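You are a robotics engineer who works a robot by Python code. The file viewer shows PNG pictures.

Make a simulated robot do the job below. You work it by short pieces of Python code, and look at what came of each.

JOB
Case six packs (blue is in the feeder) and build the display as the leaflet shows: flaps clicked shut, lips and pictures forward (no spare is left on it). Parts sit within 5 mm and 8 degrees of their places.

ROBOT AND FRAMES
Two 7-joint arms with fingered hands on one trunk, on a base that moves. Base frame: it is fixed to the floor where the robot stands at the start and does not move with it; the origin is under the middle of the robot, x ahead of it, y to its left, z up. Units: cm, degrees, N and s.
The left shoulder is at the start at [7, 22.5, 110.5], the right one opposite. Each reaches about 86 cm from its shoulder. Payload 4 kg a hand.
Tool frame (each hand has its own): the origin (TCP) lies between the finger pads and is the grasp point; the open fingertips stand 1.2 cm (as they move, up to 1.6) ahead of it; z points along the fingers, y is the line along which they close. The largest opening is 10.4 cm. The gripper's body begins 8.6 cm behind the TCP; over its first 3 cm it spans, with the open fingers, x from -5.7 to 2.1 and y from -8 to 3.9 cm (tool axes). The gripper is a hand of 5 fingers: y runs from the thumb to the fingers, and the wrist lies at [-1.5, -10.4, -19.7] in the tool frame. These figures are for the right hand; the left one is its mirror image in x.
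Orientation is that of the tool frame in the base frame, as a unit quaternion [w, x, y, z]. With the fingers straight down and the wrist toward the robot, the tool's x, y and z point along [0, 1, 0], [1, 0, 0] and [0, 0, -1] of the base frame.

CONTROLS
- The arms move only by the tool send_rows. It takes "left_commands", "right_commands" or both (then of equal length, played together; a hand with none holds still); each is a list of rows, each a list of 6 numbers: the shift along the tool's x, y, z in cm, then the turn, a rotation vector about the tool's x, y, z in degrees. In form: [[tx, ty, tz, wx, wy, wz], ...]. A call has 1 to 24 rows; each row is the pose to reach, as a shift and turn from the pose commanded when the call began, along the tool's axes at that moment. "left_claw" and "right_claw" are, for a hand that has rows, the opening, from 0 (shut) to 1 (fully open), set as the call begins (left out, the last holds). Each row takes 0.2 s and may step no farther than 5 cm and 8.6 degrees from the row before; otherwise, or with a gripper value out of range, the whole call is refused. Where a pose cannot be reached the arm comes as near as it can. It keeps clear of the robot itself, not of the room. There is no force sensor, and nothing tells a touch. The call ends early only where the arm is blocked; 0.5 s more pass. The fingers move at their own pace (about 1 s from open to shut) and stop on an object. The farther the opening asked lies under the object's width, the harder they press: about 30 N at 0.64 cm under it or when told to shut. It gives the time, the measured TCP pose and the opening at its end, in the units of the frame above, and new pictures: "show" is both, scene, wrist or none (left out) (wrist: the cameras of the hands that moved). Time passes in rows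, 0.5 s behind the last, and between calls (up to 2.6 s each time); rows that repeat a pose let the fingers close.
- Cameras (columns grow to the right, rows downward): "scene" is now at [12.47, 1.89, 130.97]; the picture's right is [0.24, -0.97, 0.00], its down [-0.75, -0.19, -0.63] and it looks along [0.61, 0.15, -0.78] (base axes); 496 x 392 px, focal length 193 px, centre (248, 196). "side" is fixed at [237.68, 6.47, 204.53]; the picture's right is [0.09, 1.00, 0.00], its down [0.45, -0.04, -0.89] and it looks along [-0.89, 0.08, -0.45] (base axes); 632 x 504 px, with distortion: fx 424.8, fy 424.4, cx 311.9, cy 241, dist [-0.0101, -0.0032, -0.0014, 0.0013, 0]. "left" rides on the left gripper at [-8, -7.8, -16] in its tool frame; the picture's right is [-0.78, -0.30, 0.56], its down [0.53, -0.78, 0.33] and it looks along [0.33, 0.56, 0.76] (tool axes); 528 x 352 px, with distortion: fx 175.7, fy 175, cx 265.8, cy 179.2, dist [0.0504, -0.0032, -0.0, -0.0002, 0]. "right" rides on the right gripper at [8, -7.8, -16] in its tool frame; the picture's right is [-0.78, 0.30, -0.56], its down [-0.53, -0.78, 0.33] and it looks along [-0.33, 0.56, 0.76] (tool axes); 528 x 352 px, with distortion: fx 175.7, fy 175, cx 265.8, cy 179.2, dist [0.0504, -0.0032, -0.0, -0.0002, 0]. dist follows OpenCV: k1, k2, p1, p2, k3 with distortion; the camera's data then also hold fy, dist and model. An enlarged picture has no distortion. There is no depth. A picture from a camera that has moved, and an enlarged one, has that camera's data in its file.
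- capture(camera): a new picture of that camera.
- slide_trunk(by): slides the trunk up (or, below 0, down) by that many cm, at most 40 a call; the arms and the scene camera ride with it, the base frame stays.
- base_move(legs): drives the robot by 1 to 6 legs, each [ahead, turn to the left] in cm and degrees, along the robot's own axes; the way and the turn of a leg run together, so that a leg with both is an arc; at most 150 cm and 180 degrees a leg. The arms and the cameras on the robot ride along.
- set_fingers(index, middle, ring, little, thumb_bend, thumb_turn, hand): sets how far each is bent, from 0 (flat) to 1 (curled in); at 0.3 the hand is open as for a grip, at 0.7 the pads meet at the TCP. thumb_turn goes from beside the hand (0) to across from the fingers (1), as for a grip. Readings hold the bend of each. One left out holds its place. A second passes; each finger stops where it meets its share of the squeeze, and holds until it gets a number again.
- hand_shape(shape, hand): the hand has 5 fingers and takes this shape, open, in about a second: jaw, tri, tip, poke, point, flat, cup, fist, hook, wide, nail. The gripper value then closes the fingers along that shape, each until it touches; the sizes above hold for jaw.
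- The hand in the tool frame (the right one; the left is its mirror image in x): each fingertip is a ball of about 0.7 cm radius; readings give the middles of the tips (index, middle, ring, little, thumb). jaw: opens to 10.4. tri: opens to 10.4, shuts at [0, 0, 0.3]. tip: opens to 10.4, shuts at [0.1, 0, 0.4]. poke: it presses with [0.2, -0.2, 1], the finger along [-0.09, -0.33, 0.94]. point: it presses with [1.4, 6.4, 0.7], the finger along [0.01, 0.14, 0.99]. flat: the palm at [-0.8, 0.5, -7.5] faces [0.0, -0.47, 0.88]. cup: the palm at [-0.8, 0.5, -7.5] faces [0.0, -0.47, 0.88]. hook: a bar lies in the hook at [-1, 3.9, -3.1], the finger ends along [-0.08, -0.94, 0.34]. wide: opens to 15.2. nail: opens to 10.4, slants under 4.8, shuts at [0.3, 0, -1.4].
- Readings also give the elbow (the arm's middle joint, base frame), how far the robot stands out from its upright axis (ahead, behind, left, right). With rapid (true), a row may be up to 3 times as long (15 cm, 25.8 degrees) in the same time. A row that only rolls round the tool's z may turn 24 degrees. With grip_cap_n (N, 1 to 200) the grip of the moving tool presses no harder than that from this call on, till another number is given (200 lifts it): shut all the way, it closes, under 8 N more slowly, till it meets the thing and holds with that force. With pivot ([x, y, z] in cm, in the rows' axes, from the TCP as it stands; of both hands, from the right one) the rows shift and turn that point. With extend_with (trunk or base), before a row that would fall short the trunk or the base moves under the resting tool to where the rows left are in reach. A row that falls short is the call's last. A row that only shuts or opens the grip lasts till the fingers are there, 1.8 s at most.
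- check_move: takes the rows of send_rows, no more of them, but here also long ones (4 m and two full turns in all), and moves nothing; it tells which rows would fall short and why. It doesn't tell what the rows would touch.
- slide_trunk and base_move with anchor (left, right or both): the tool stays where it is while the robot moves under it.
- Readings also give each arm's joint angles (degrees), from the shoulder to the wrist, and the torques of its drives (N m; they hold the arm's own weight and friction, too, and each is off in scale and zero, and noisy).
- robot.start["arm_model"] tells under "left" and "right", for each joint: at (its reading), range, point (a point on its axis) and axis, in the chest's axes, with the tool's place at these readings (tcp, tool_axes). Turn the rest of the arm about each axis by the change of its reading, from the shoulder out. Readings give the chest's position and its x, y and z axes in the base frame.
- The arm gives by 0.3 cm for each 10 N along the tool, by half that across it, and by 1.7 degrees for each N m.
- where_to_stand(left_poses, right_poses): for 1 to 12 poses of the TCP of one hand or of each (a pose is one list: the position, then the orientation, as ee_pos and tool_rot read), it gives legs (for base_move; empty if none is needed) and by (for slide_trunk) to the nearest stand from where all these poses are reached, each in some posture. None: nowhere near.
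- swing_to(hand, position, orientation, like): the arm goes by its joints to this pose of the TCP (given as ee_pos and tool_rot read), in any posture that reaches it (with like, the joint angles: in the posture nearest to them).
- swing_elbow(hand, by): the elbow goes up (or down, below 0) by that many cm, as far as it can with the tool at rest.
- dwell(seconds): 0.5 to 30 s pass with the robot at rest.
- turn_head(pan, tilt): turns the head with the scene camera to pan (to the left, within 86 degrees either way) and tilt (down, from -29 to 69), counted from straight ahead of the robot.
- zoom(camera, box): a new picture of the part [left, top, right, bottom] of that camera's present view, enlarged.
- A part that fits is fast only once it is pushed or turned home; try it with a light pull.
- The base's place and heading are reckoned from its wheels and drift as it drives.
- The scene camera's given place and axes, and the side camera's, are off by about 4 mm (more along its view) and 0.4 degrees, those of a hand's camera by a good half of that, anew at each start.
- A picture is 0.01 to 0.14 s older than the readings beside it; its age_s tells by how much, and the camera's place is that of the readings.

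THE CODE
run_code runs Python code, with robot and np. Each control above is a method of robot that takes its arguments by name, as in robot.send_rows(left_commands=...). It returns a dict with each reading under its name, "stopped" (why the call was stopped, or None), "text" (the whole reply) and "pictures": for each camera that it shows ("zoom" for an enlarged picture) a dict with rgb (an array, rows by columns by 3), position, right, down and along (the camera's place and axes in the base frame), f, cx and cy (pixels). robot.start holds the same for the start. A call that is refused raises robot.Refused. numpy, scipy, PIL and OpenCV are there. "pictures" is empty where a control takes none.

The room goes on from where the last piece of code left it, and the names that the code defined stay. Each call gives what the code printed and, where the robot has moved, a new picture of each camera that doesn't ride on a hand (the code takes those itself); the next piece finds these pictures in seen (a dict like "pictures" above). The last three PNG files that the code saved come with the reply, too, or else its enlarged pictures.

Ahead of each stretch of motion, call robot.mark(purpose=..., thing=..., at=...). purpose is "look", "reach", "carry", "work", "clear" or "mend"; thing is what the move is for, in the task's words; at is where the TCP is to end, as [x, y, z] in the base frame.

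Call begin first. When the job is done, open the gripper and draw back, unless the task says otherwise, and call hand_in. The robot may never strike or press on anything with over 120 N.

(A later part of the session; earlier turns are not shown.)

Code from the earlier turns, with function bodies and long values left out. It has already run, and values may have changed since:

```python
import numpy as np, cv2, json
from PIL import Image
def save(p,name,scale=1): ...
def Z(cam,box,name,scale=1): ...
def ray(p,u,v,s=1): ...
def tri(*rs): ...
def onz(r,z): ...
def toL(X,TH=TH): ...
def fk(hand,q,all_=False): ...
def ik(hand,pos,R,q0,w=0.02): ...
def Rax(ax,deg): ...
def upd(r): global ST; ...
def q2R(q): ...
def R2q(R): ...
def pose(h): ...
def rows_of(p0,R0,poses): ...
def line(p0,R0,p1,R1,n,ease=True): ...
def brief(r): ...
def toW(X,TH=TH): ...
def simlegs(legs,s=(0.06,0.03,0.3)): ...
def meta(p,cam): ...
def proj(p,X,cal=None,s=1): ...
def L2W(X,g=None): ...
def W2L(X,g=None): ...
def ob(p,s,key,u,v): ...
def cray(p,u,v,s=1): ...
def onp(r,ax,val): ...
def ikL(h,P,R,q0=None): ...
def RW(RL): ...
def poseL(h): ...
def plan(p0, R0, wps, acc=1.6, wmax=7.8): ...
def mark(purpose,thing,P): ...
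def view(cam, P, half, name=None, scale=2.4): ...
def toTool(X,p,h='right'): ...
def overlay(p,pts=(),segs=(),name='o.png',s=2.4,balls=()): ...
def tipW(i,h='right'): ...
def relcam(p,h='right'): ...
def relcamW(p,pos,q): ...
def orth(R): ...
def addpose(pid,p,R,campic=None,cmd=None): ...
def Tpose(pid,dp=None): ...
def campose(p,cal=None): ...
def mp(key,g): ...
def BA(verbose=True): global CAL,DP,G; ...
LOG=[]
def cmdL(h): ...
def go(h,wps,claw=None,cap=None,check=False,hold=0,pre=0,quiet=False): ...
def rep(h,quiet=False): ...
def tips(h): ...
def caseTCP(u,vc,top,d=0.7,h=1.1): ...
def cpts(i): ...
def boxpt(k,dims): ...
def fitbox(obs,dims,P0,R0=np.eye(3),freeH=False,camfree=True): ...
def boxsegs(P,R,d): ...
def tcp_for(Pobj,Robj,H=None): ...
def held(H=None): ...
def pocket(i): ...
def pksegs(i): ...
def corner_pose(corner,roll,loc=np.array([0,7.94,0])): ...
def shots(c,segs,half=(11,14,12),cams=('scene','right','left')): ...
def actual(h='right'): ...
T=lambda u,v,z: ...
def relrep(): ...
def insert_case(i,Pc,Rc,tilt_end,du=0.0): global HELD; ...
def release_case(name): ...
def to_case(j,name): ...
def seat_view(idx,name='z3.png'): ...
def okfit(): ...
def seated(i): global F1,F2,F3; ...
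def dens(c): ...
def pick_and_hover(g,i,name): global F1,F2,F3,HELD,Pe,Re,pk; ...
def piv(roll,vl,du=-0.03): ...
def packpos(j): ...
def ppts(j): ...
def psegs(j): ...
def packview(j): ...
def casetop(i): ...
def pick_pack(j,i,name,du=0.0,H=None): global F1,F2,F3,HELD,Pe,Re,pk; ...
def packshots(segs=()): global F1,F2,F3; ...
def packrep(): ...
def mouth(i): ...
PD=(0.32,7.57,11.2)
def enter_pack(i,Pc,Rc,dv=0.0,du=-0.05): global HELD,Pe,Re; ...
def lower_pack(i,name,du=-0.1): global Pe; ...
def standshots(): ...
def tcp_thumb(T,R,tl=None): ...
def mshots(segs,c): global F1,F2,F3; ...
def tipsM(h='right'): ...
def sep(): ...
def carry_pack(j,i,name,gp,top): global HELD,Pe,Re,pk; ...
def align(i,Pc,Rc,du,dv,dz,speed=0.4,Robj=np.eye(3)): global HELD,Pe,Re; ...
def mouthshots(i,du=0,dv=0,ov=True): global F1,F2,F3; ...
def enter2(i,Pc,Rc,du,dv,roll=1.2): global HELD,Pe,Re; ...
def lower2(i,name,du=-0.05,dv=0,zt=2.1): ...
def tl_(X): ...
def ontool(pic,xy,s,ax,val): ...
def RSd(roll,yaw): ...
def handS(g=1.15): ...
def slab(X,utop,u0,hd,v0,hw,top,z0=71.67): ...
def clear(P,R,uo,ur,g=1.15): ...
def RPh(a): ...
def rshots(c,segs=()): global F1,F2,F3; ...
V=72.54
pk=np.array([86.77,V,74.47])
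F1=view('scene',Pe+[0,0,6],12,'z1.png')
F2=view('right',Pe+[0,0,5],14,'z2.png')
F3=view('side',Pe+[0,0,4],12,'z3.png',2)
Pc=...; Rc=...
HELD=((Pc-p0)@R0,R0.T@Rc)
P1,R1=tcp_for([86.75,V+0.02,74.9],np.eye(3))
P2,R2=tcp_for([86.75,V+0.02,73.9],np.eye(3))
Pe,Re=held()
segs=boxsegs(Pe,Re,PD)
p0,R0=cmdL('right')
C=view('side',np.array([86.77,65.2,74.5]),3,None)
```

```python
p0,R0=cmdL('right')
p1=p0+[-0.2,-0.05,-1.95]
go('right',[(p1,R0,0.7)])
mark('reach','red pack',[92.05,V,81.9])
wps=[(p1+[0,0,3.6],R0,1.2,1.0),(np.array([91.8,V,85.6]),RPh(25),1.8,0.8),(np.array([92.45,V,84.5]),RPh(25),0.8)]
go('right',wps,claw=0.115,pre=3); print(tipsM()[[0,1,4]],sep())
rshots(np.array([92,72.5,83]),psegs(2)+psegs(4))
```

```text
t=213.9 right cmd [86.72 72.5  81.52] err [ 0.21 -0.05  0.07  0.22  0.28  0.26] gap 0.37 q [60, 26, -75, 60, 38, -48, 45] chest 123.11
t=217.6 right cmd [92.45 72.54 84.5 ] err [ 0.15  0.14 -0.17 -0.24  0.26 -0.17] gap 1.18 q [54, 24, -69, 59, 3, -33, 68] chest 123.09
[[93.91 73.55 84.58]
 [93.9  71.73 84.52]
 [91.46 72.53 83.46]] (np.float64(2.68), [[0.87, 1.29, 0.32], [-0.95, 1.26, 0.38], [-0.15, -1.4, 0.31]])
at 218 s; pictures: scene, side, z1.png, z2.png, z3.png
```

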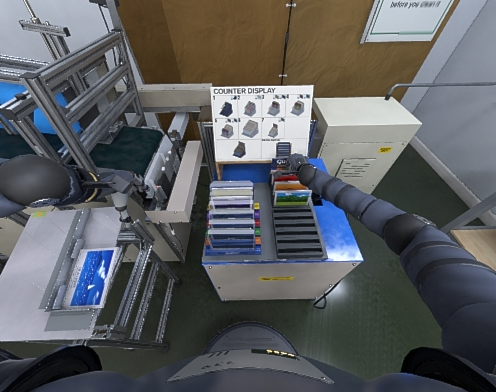

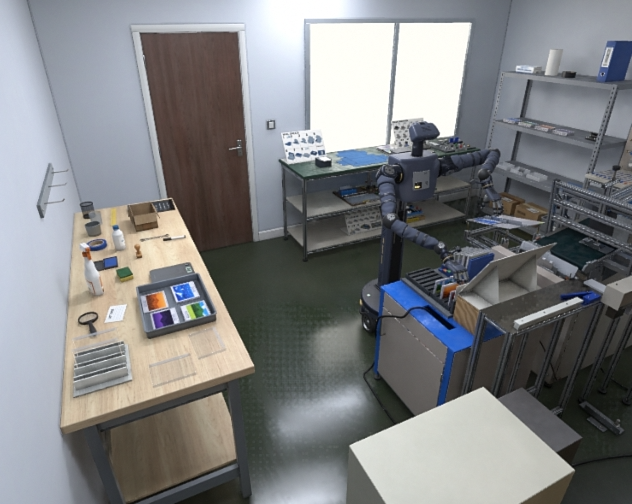

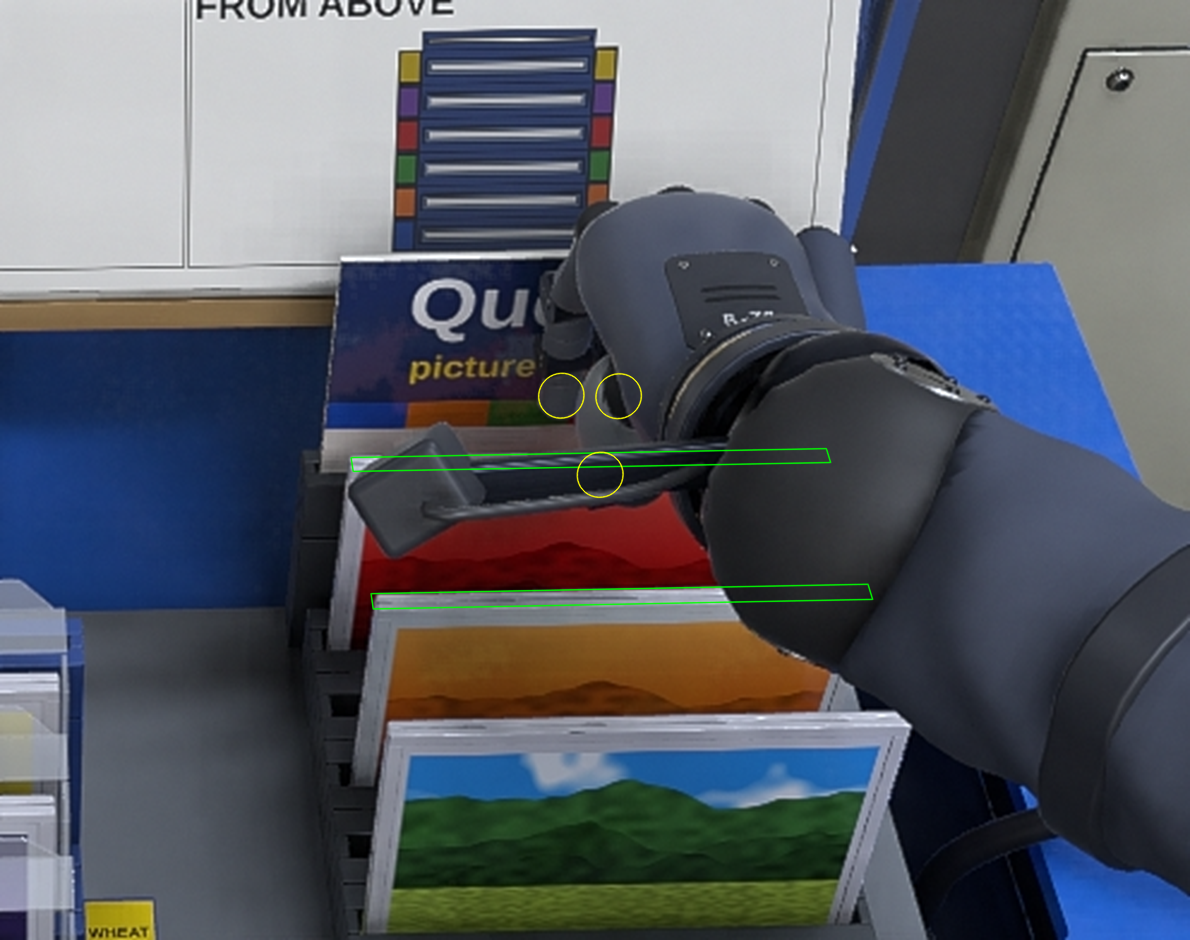

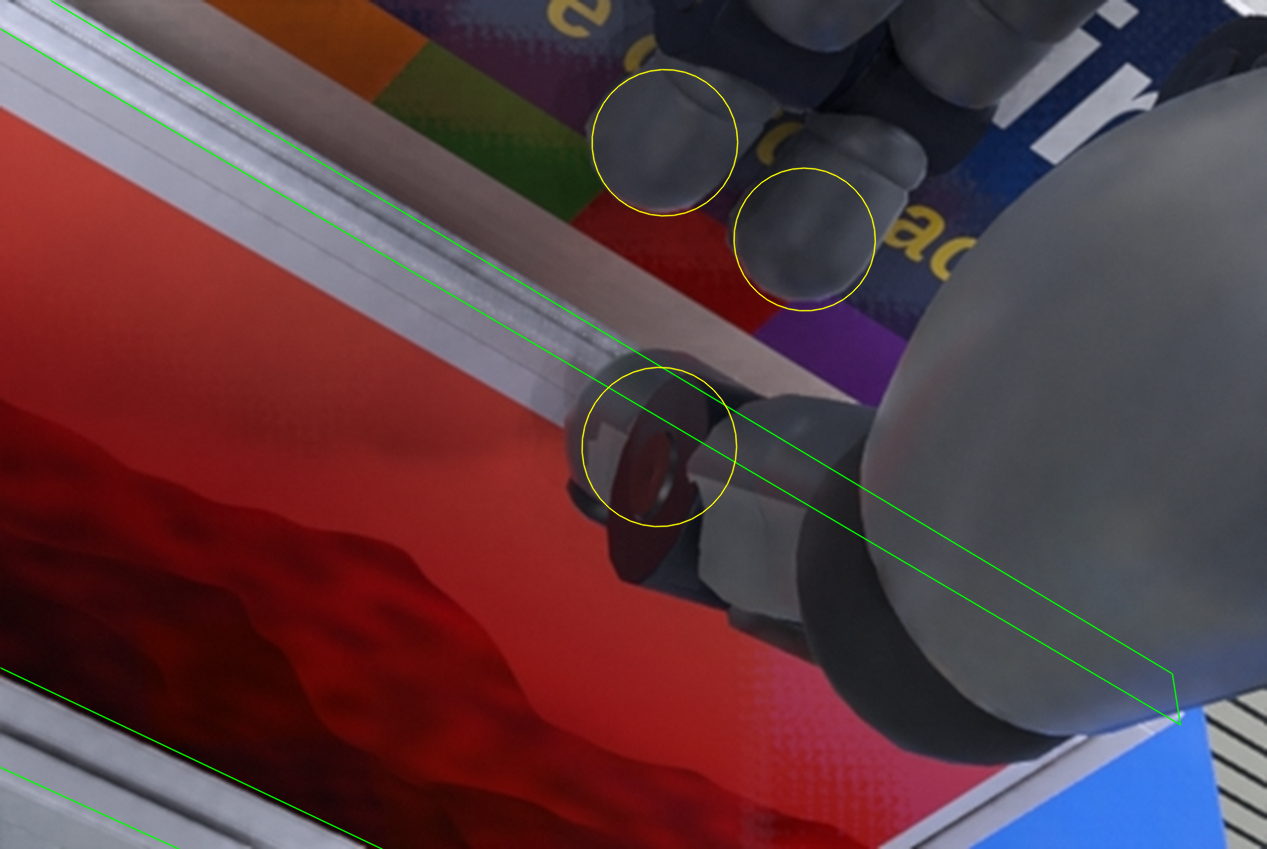

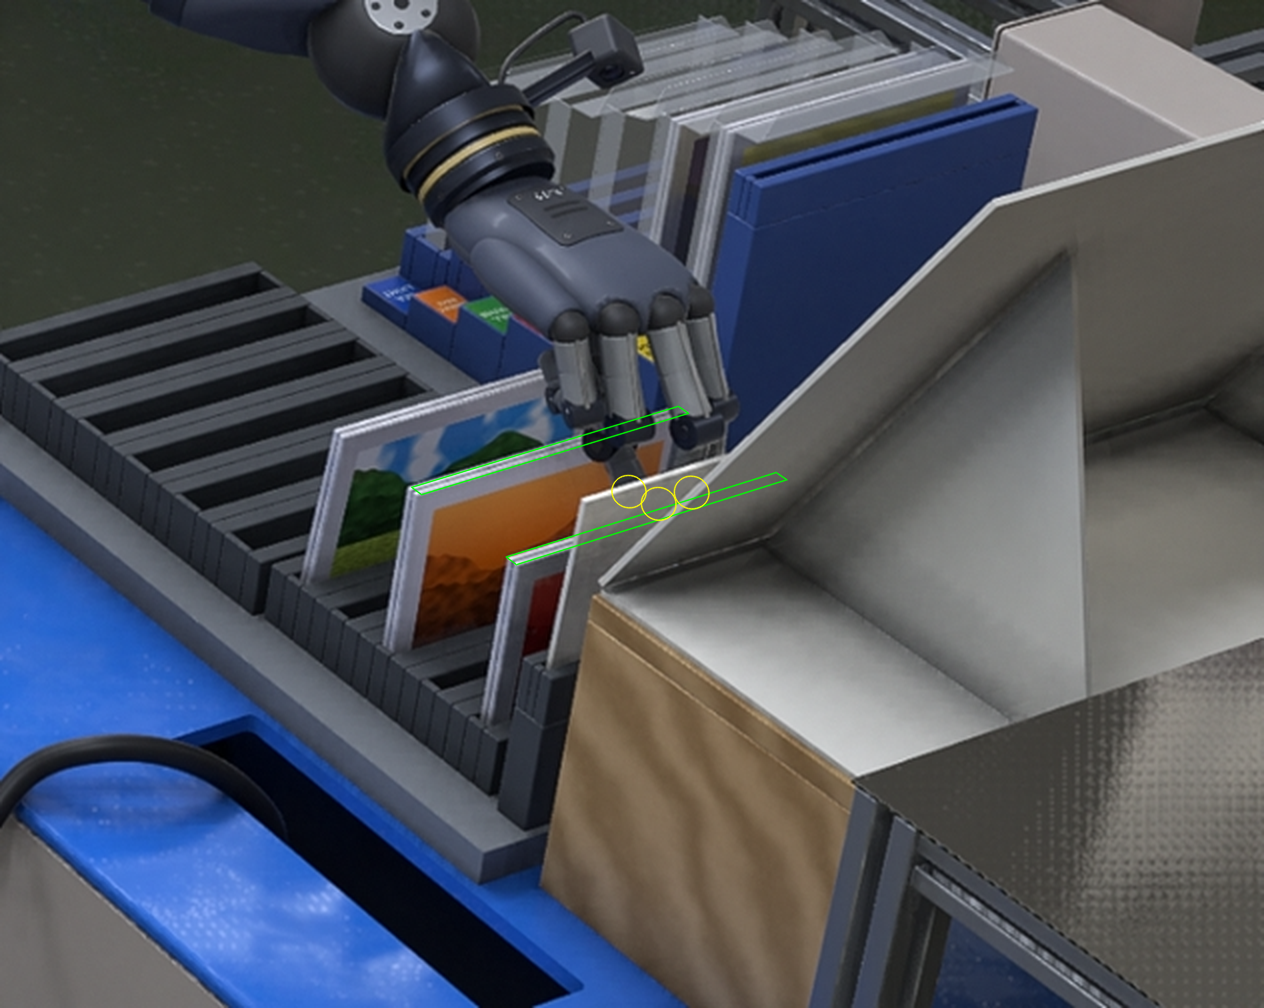

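```python
gp=np.array([91.9,V,81.8]); Rg=RPh(14)
go('right',[(np.array([92.45,V,82.9]),RPh(25),0.5,0.3),(gp,Rg,0.5)]); print(tipsM()[[0,1,4]],sep())
if LOG[-1][2][2]<0.2 and LOG[-1][2][0]>-0.3:
    go('right',[],claw=0,cap=14,hold=3); print(tipsM()[[0,1,4]],sep())
rshots(np.array([92,72.5,83]),psegs(2)+psegs(4))
```

```text
t=220.1 right cmd [91.9  72.54 81.8 ] err [ 0.07  0.21 -0.11 -0.04  0.07 -0.11] gap 1.18 q [60, 21, -76, 50, 25, -34, 55] chest 123.15
[[93.3  73.62 81.69]
 [93.28 71.8  81.63]
 [90.68 72.6  81.05]] (np.float64(2.68), [[0.87, 1.29, 0.32], [-0.95, 1.26, 0.38], [-0.15, -1.4, 0.31]])
t=221.7 right cmd [91.9  72.54 81.8 ] err [ 0.08  0.21 -0.11 -0.13  0.01 -0.12] gap 0.29 q [60, 21, -76, 50, 25, -34, 55] chest 123.15
[[92.95 73.65 81.33]
 [92.85 71.84 81.46]
 [91.15 72.76 81.27]] (np.float64(1.72), [[0.91, 0.86, 0.58], [-0.9, 0.79, 0.44], [0.01, -0.9, 0.21]])
at 222 s; pictures: scene, side, z1.png, z2.png, z3.png
```

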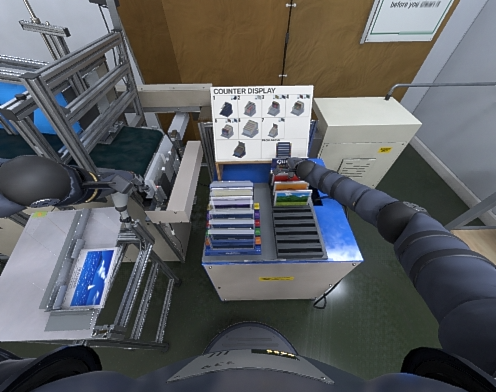

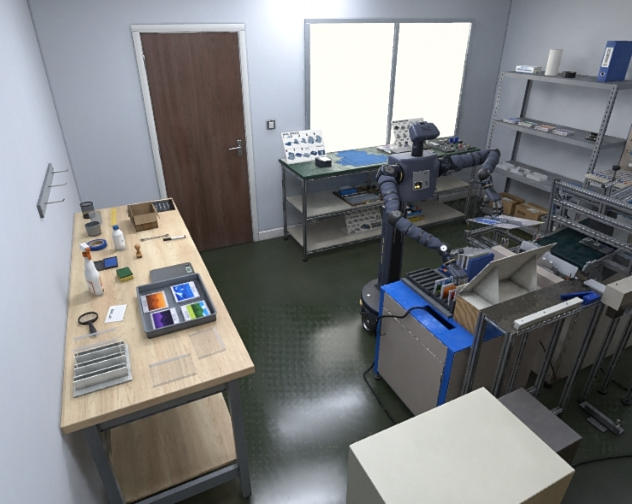

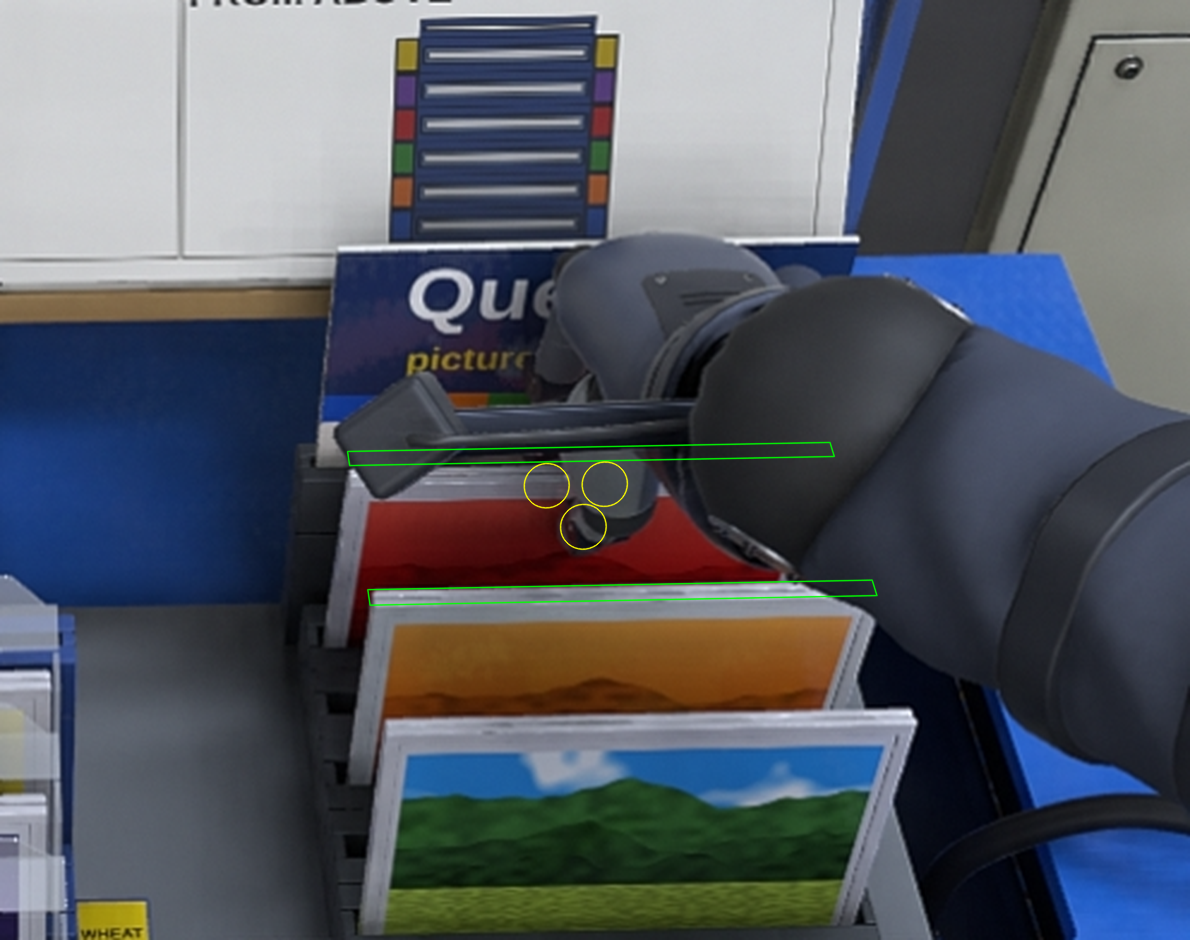

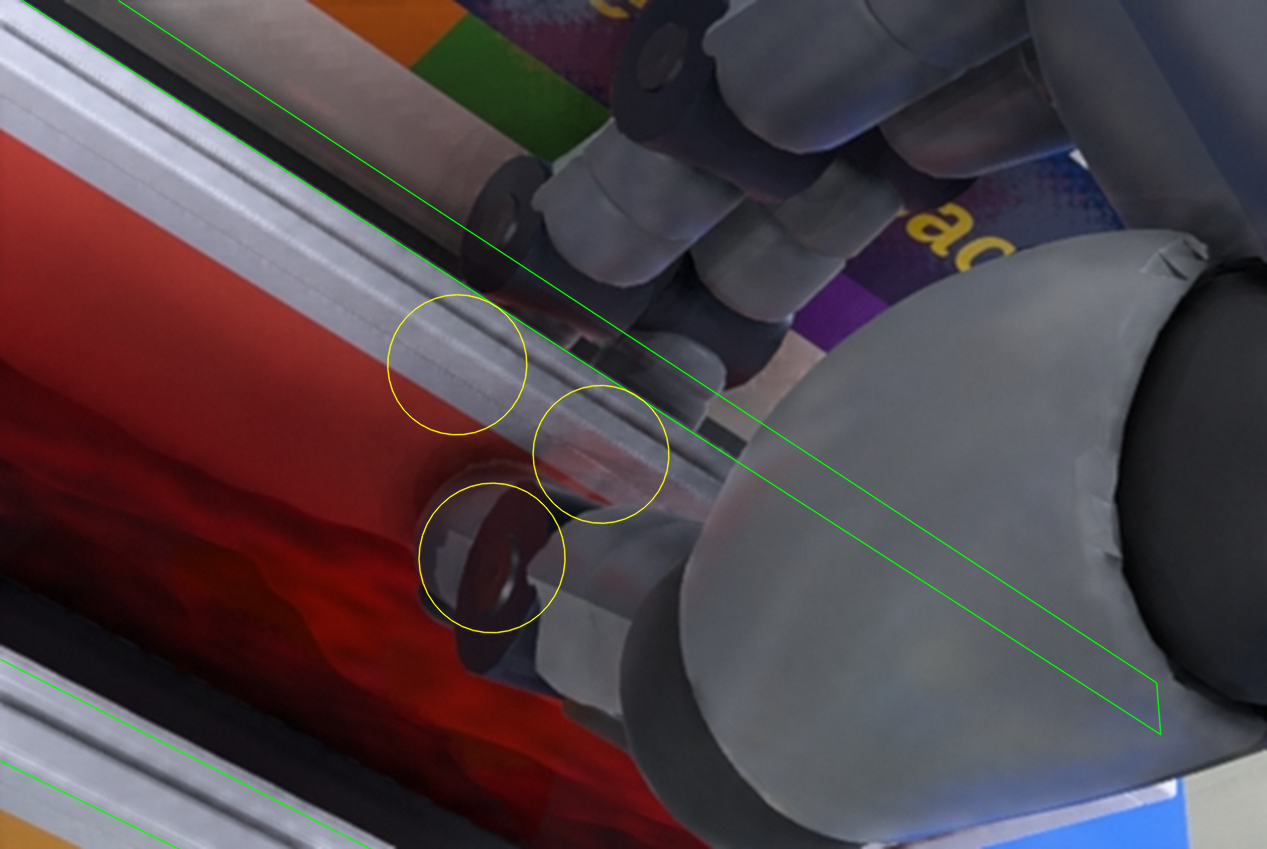

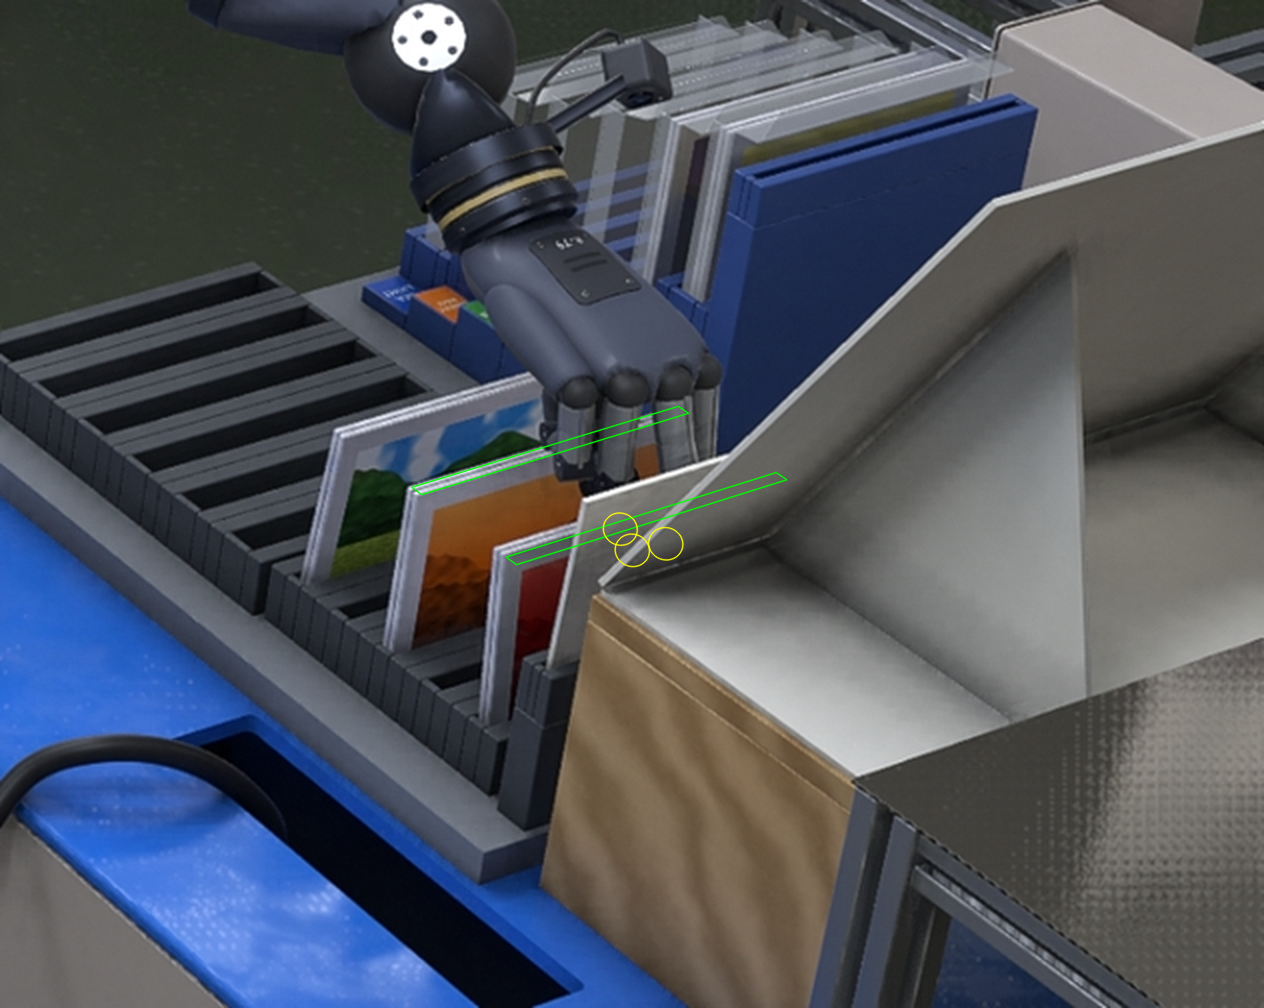

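```python
def carry2(i,name,H,du=-0.12,dv=0.0,lift=None):
    global HELD,pk,Pe,Re
    HELD=H; pk=casetop(i); gp,Rg=cmdL('right')
    Pt,Rt=tcp_for(pk+[du-0.1,dv-0.05,0.95],Rax('x',1.2)); print(Pt)
    mark('carry',name,Pt+[0,0,-9])
    zl=gp[2]+13.2
    wps=[(gp+[0,0,3.2],Rg,1.1),(np.array([gp[0]-0.3,gp[1],zl]),Rg,2.6,1.0),(np.array([min(gp[0]-3,Pt[0]+1.0),79,max(Pt[2]+2.3,zl+1)]),Rt,3.2,3),(Pt+[-0.2,0,1.9],Rt,3.2,1.2),(Pt,Rt,0.8)]
    if go('right',wps,check=True): go('right',wps,hold=1)
    print(sep())
    Pe,Re=held(); mouthshots(i,ov=False)
carry2(3,'red pack',((np.array([92.72,V,71.67])-gp)@Rg,Rg.T@Rax('y',-4.3)))
```

```text
[70.38 97.53 99.08]
23 rows; every row is in reach
t=226.8 right cmd [70.38 97.53 99.08] err [-0.04  0.16 -0.07 -0.25  0.14  0.15] gap 0.32 q [69, 10, -80, 102, 24, -95, 82] chest 123.3
(np.float64(1.65), [[0.9, 0.71, 0.4], [-0.9, 0.79, 0.44], [0.01, -0.9, 0.21]])
at 227 s; pictures: scene, side, z1.png, z2.png, z3.png
```

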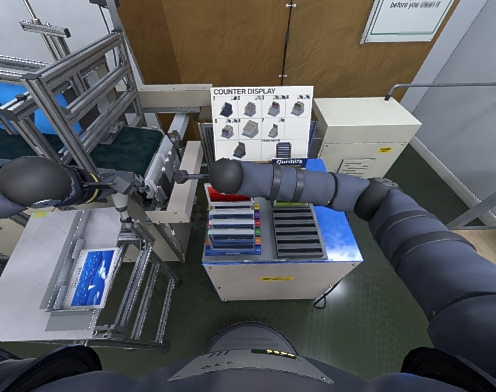

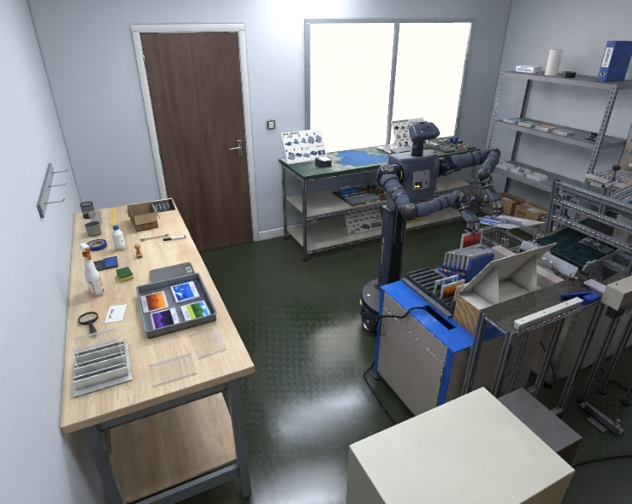

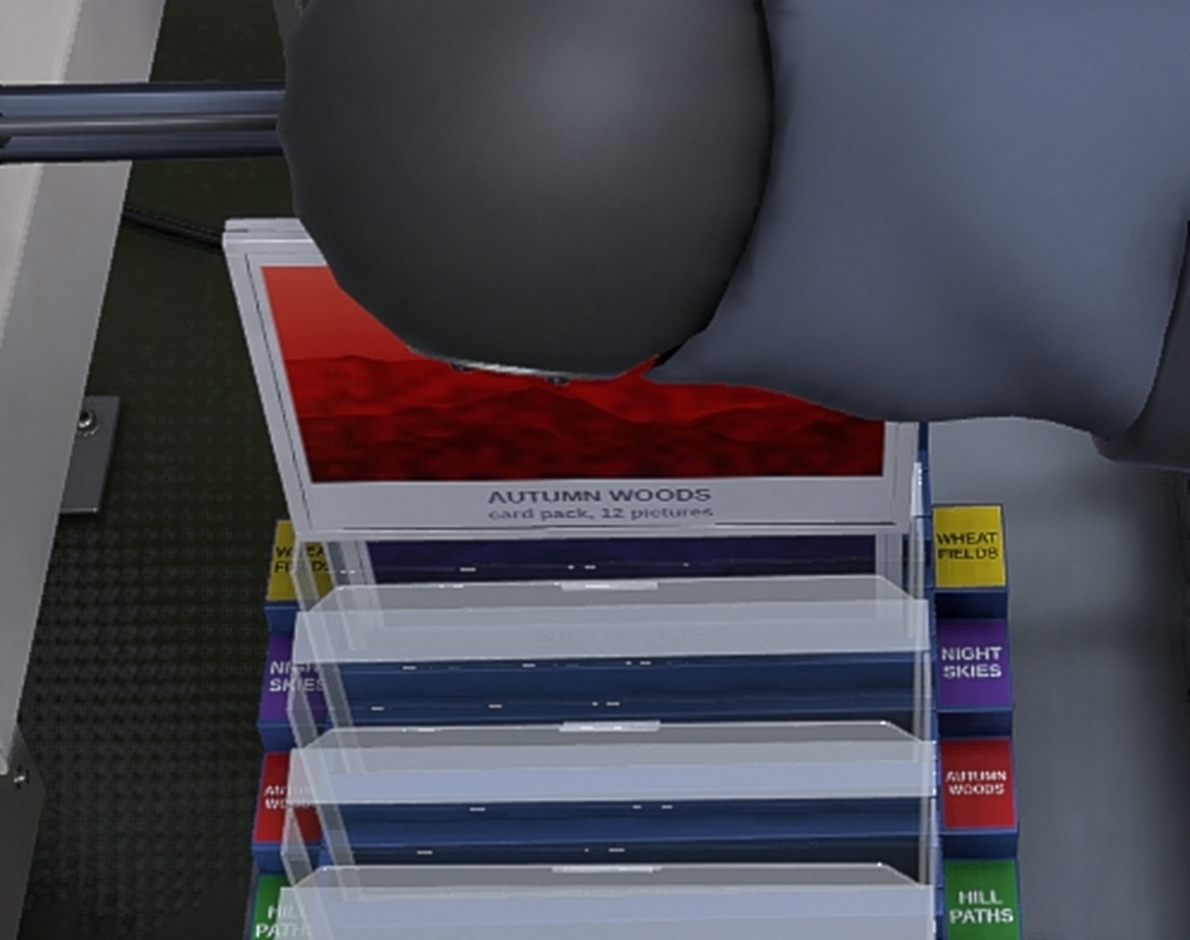

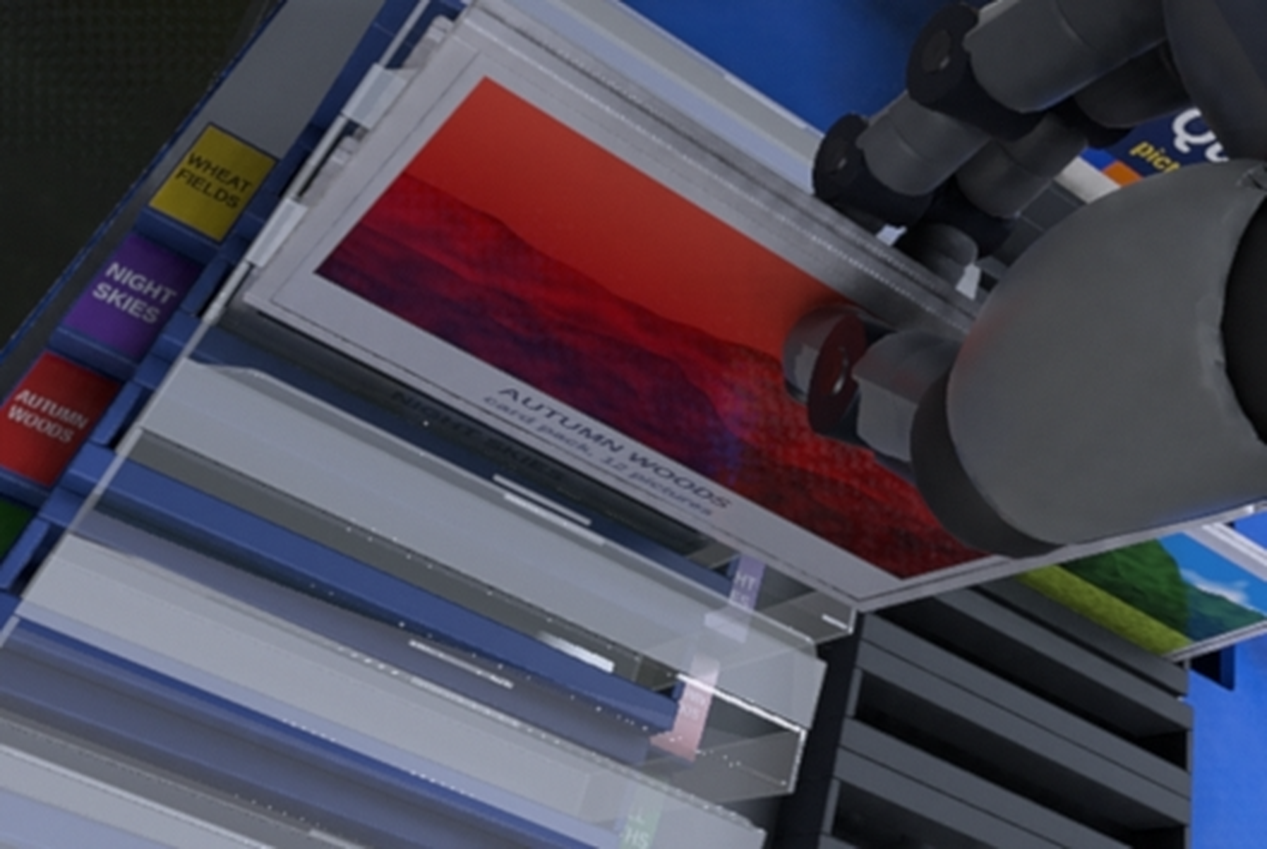

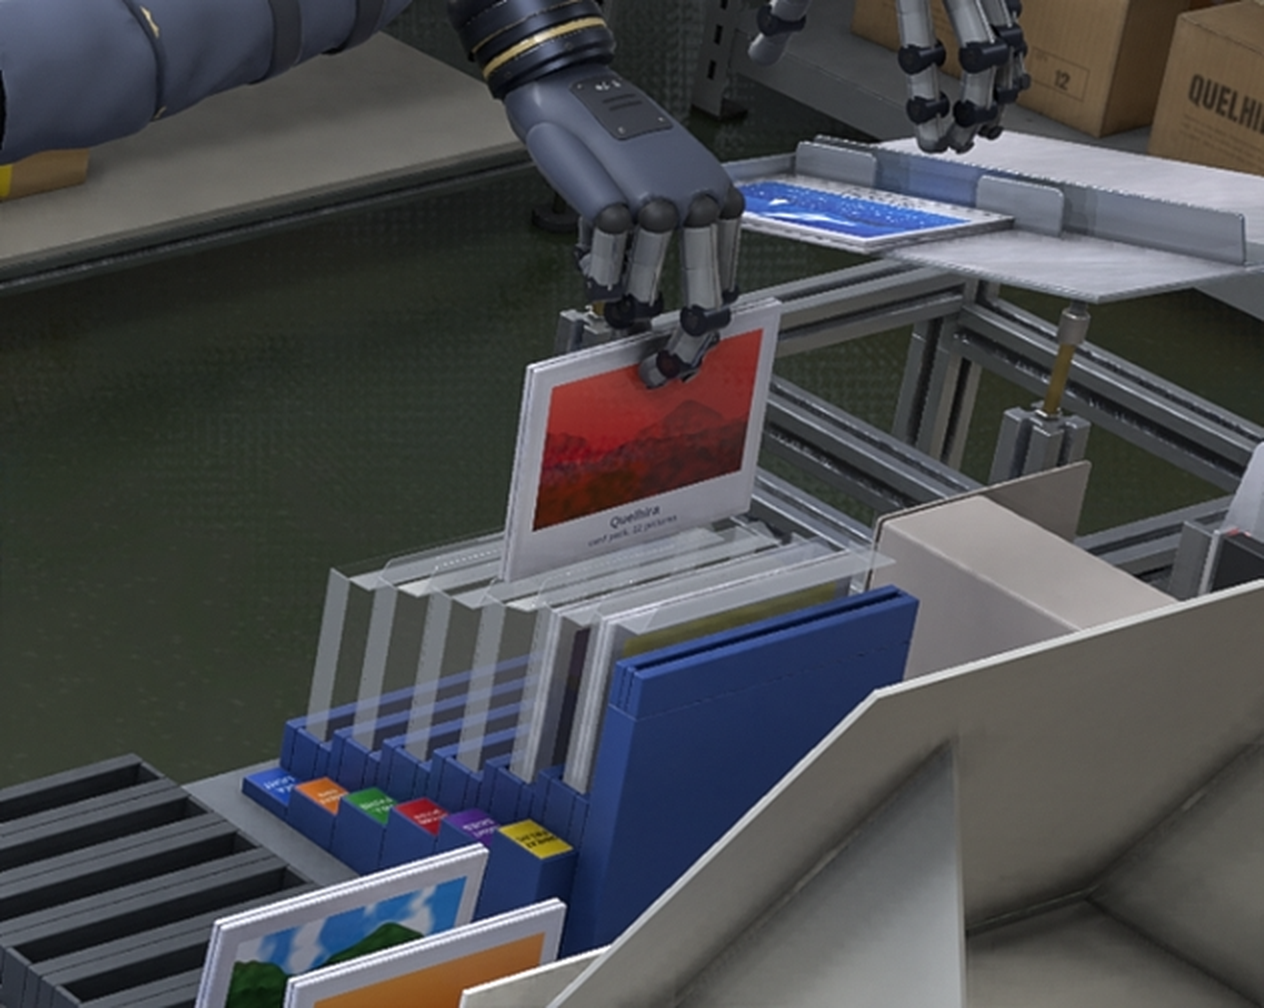

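```python
Pc,Rc=fitbox([(F1,2.4,{'tBL':(225,219),'tFL':(221,240),'bFL':(296,540),'bFR':(910,534)}),
 (F2,2.4,{'tFL':(460,17),'bFL':(243,301),'bFR':(860,613)}),
 (F3,2,{'tBR':(535,370),'tFR':(527,365),'tBL':(781,301),'bBR':(507,582),'bBL':(748,511)})],PD,Pe); packrep()
def mpts(i,L):
    for n,p,xy in L: print(n,(onp(cray(p,*xy,2.4),2,casetop(i)[2])-casetop(i))[:2])
mpts(3,[('sFL',F1,(292,575)),('sFront',F1,(468,569)),('sFront',F1,(685,565)),('sFR',F1,(922,560)),('rBL',F2,(249,262)),('rFR',F2,(852,634)),('rFront',F2,(835,620))])
segs=boxsegs(Pc,Rc,PD)+mouth(3)
A=view('right',casetop(3)+[0,7.3,0.3],3); overlay(A,segs=segs,name='z1.png'); B=view('right',casetop(3)+[0,-7.3,0.3],3); overlay(B,segs=segs,name='z2.png')
```

```text
bottom [70.47 97.76 88.94] rot [ 1.01 -1.41  0.21] H 11.2 sd [  0.03   0.02   0.03   0.12   0.19   0.17 100.  ] res [0, -1, 0, 0, 1, 0, -1, -1, 0, 1, -1, -1, 0, 0, 1, 0, -1, -1, 0, 1, 0, 0, -1, 0]
euler [ 1.01 -1.41  0.2 ] corners rel mouth [-0.22  7.54  1.1 ] [-0.16 -7.6   0.84] top [-0.46 -0.23 12.16]
sFL [-0.79  7.81]
sFront [-0.71  3.42]
sFront [-0.72 -2.01]
sFR [-0.71 -7.94]
rBL [0.85 7.75]
rFR [-0.47 -8.14]
rFront [-0.36 -7.59]
at 227 s; pictures: z1.png, z2.png
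```

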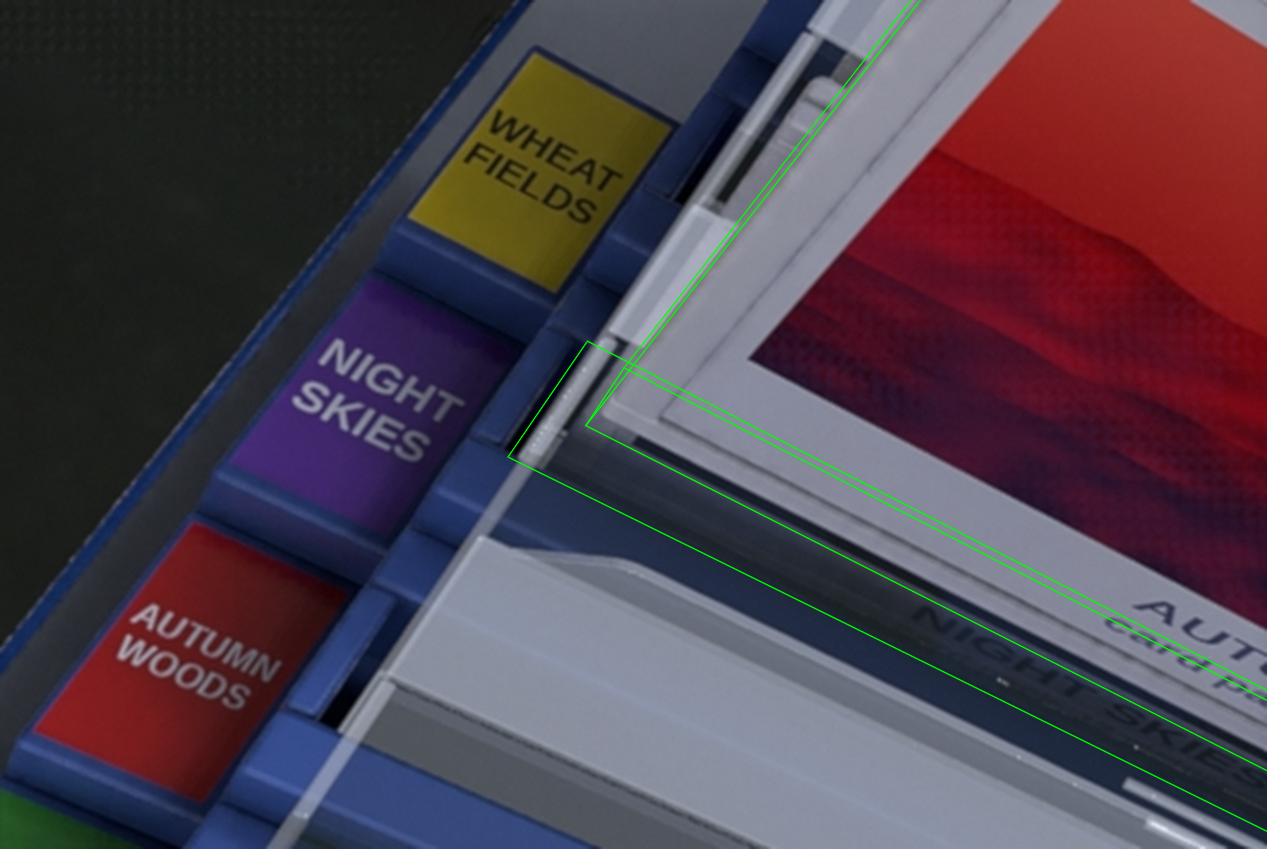

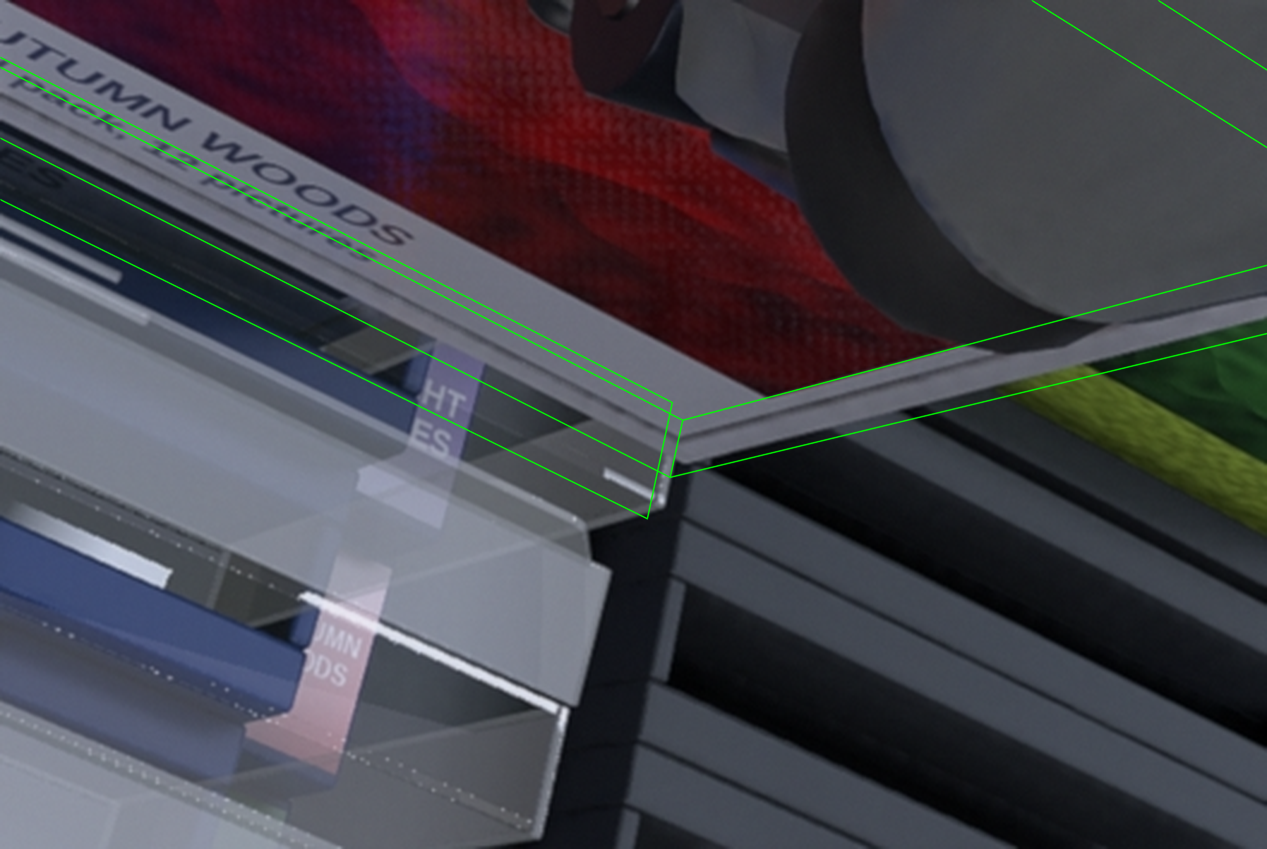

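```python
def enter3(Pc,Rc,du,dv,depth=0.75):
    global HELD,Pe,Re
    p0,R0=cmdL('right'); HELD=((Pc-p0)@R0,R0.T@Rc); h=Pc[2]-pk[2]
    go('right',[(p0+[du,dv,-max(h-0.45,0.15)],R0,0.3),(p0+[du,dv,-h-depth],R0,0.4)]); print(sep())
    Pe,Re=held(); segs=boxsegs(Pe,Re,PD)
    for cam,h,n in(('scene',12,'z1.png'),('right',13,'z2.png')): overlay(view(cam,Pe+[0,0,2.5],h),segs=segs,name=n)
enter3(Pc,Rc,0.07,-0.03)
```

```text
t=228.1 right cmd [70.45 97.5  97.36] err [ 0.07  0.17 -0.18 -0.31  0.23  0.15] gap 0.23 q [67, 10, -81, 101, 22, -93, 82] chest 123.29
(np.float64(1.56), [[0.83, 0.52, 0.38], [-0.9, 0.67, 0.42], [-0.05, -0.97, 0.3]])
at 228 s; pictures: scene, side, z1.png, z2.png
```

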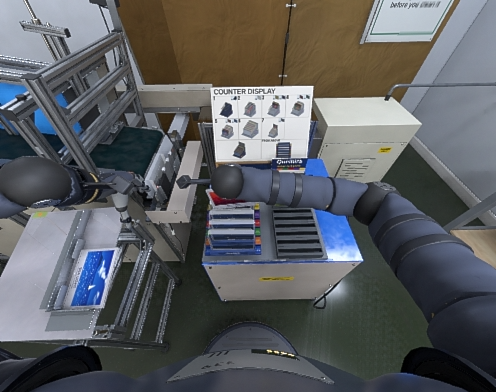

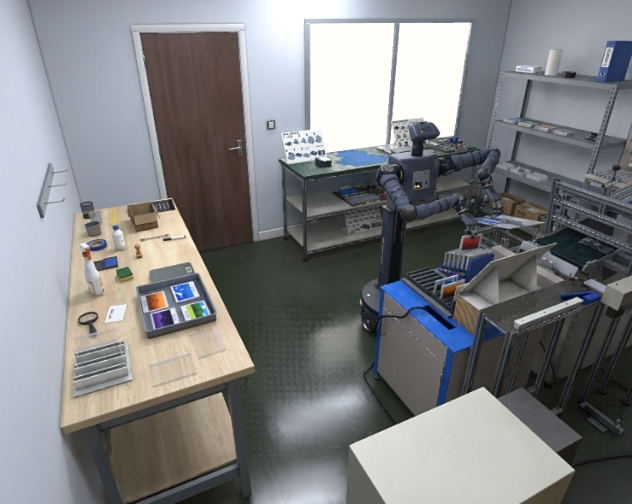

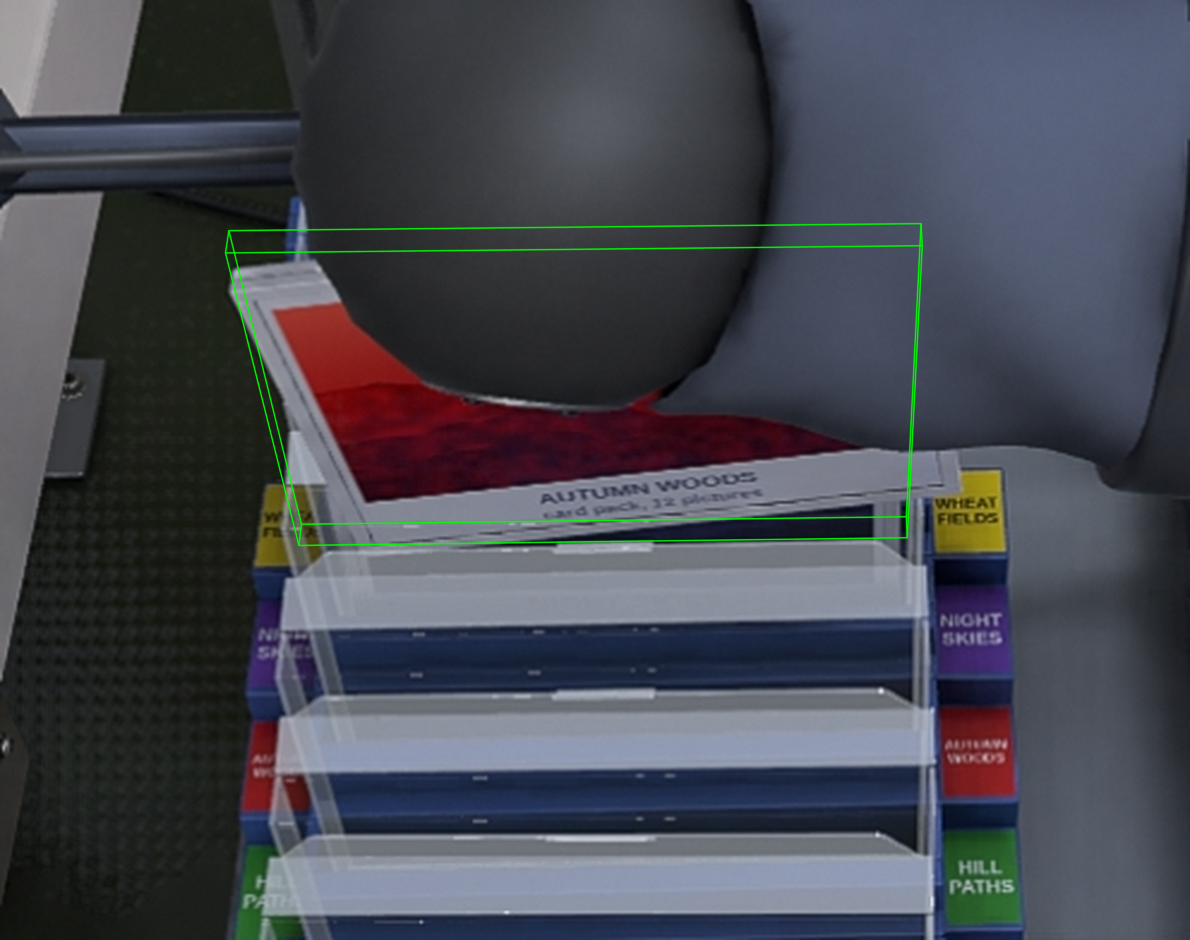

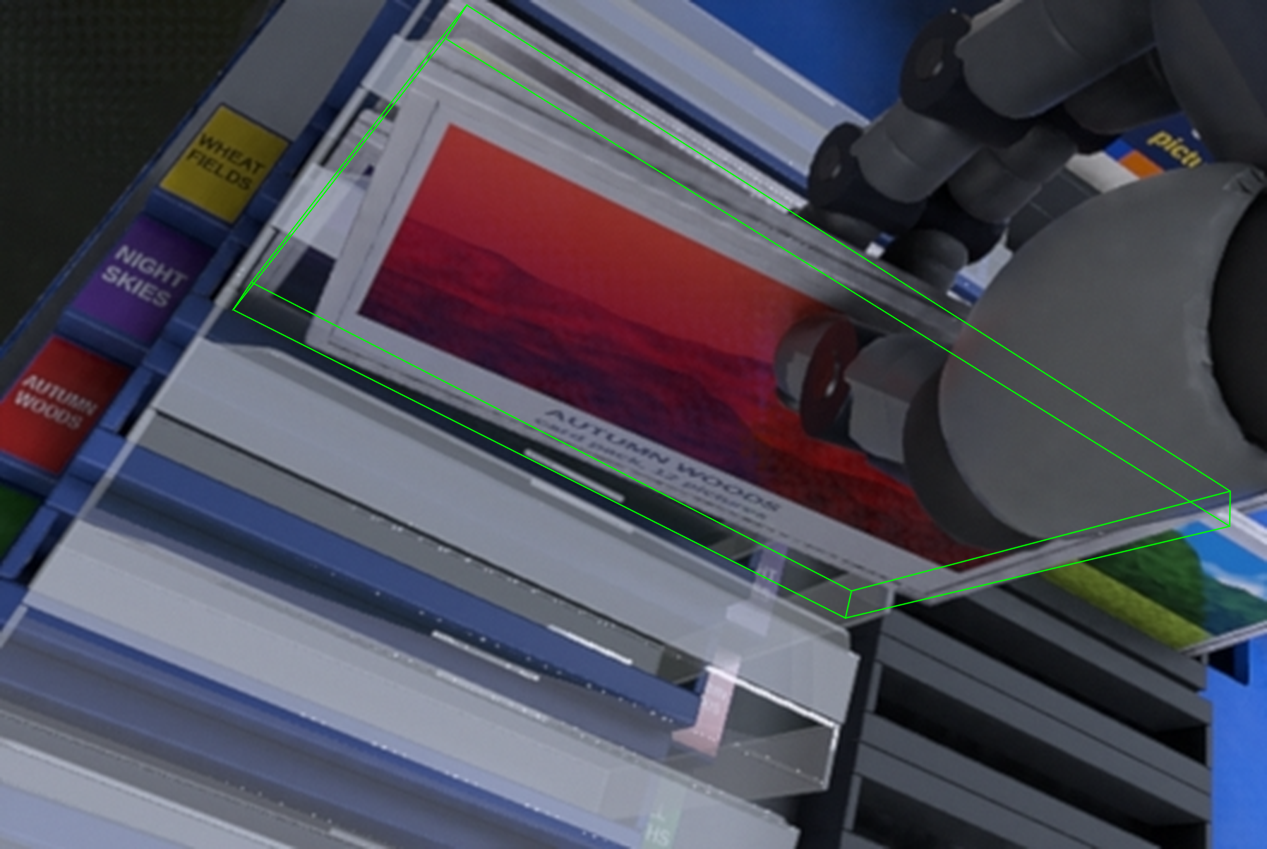

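```python
mouthshots(3,ov=False)
```

```text
at 228 s; pictures: z1.png, z2.png, z3.png
```

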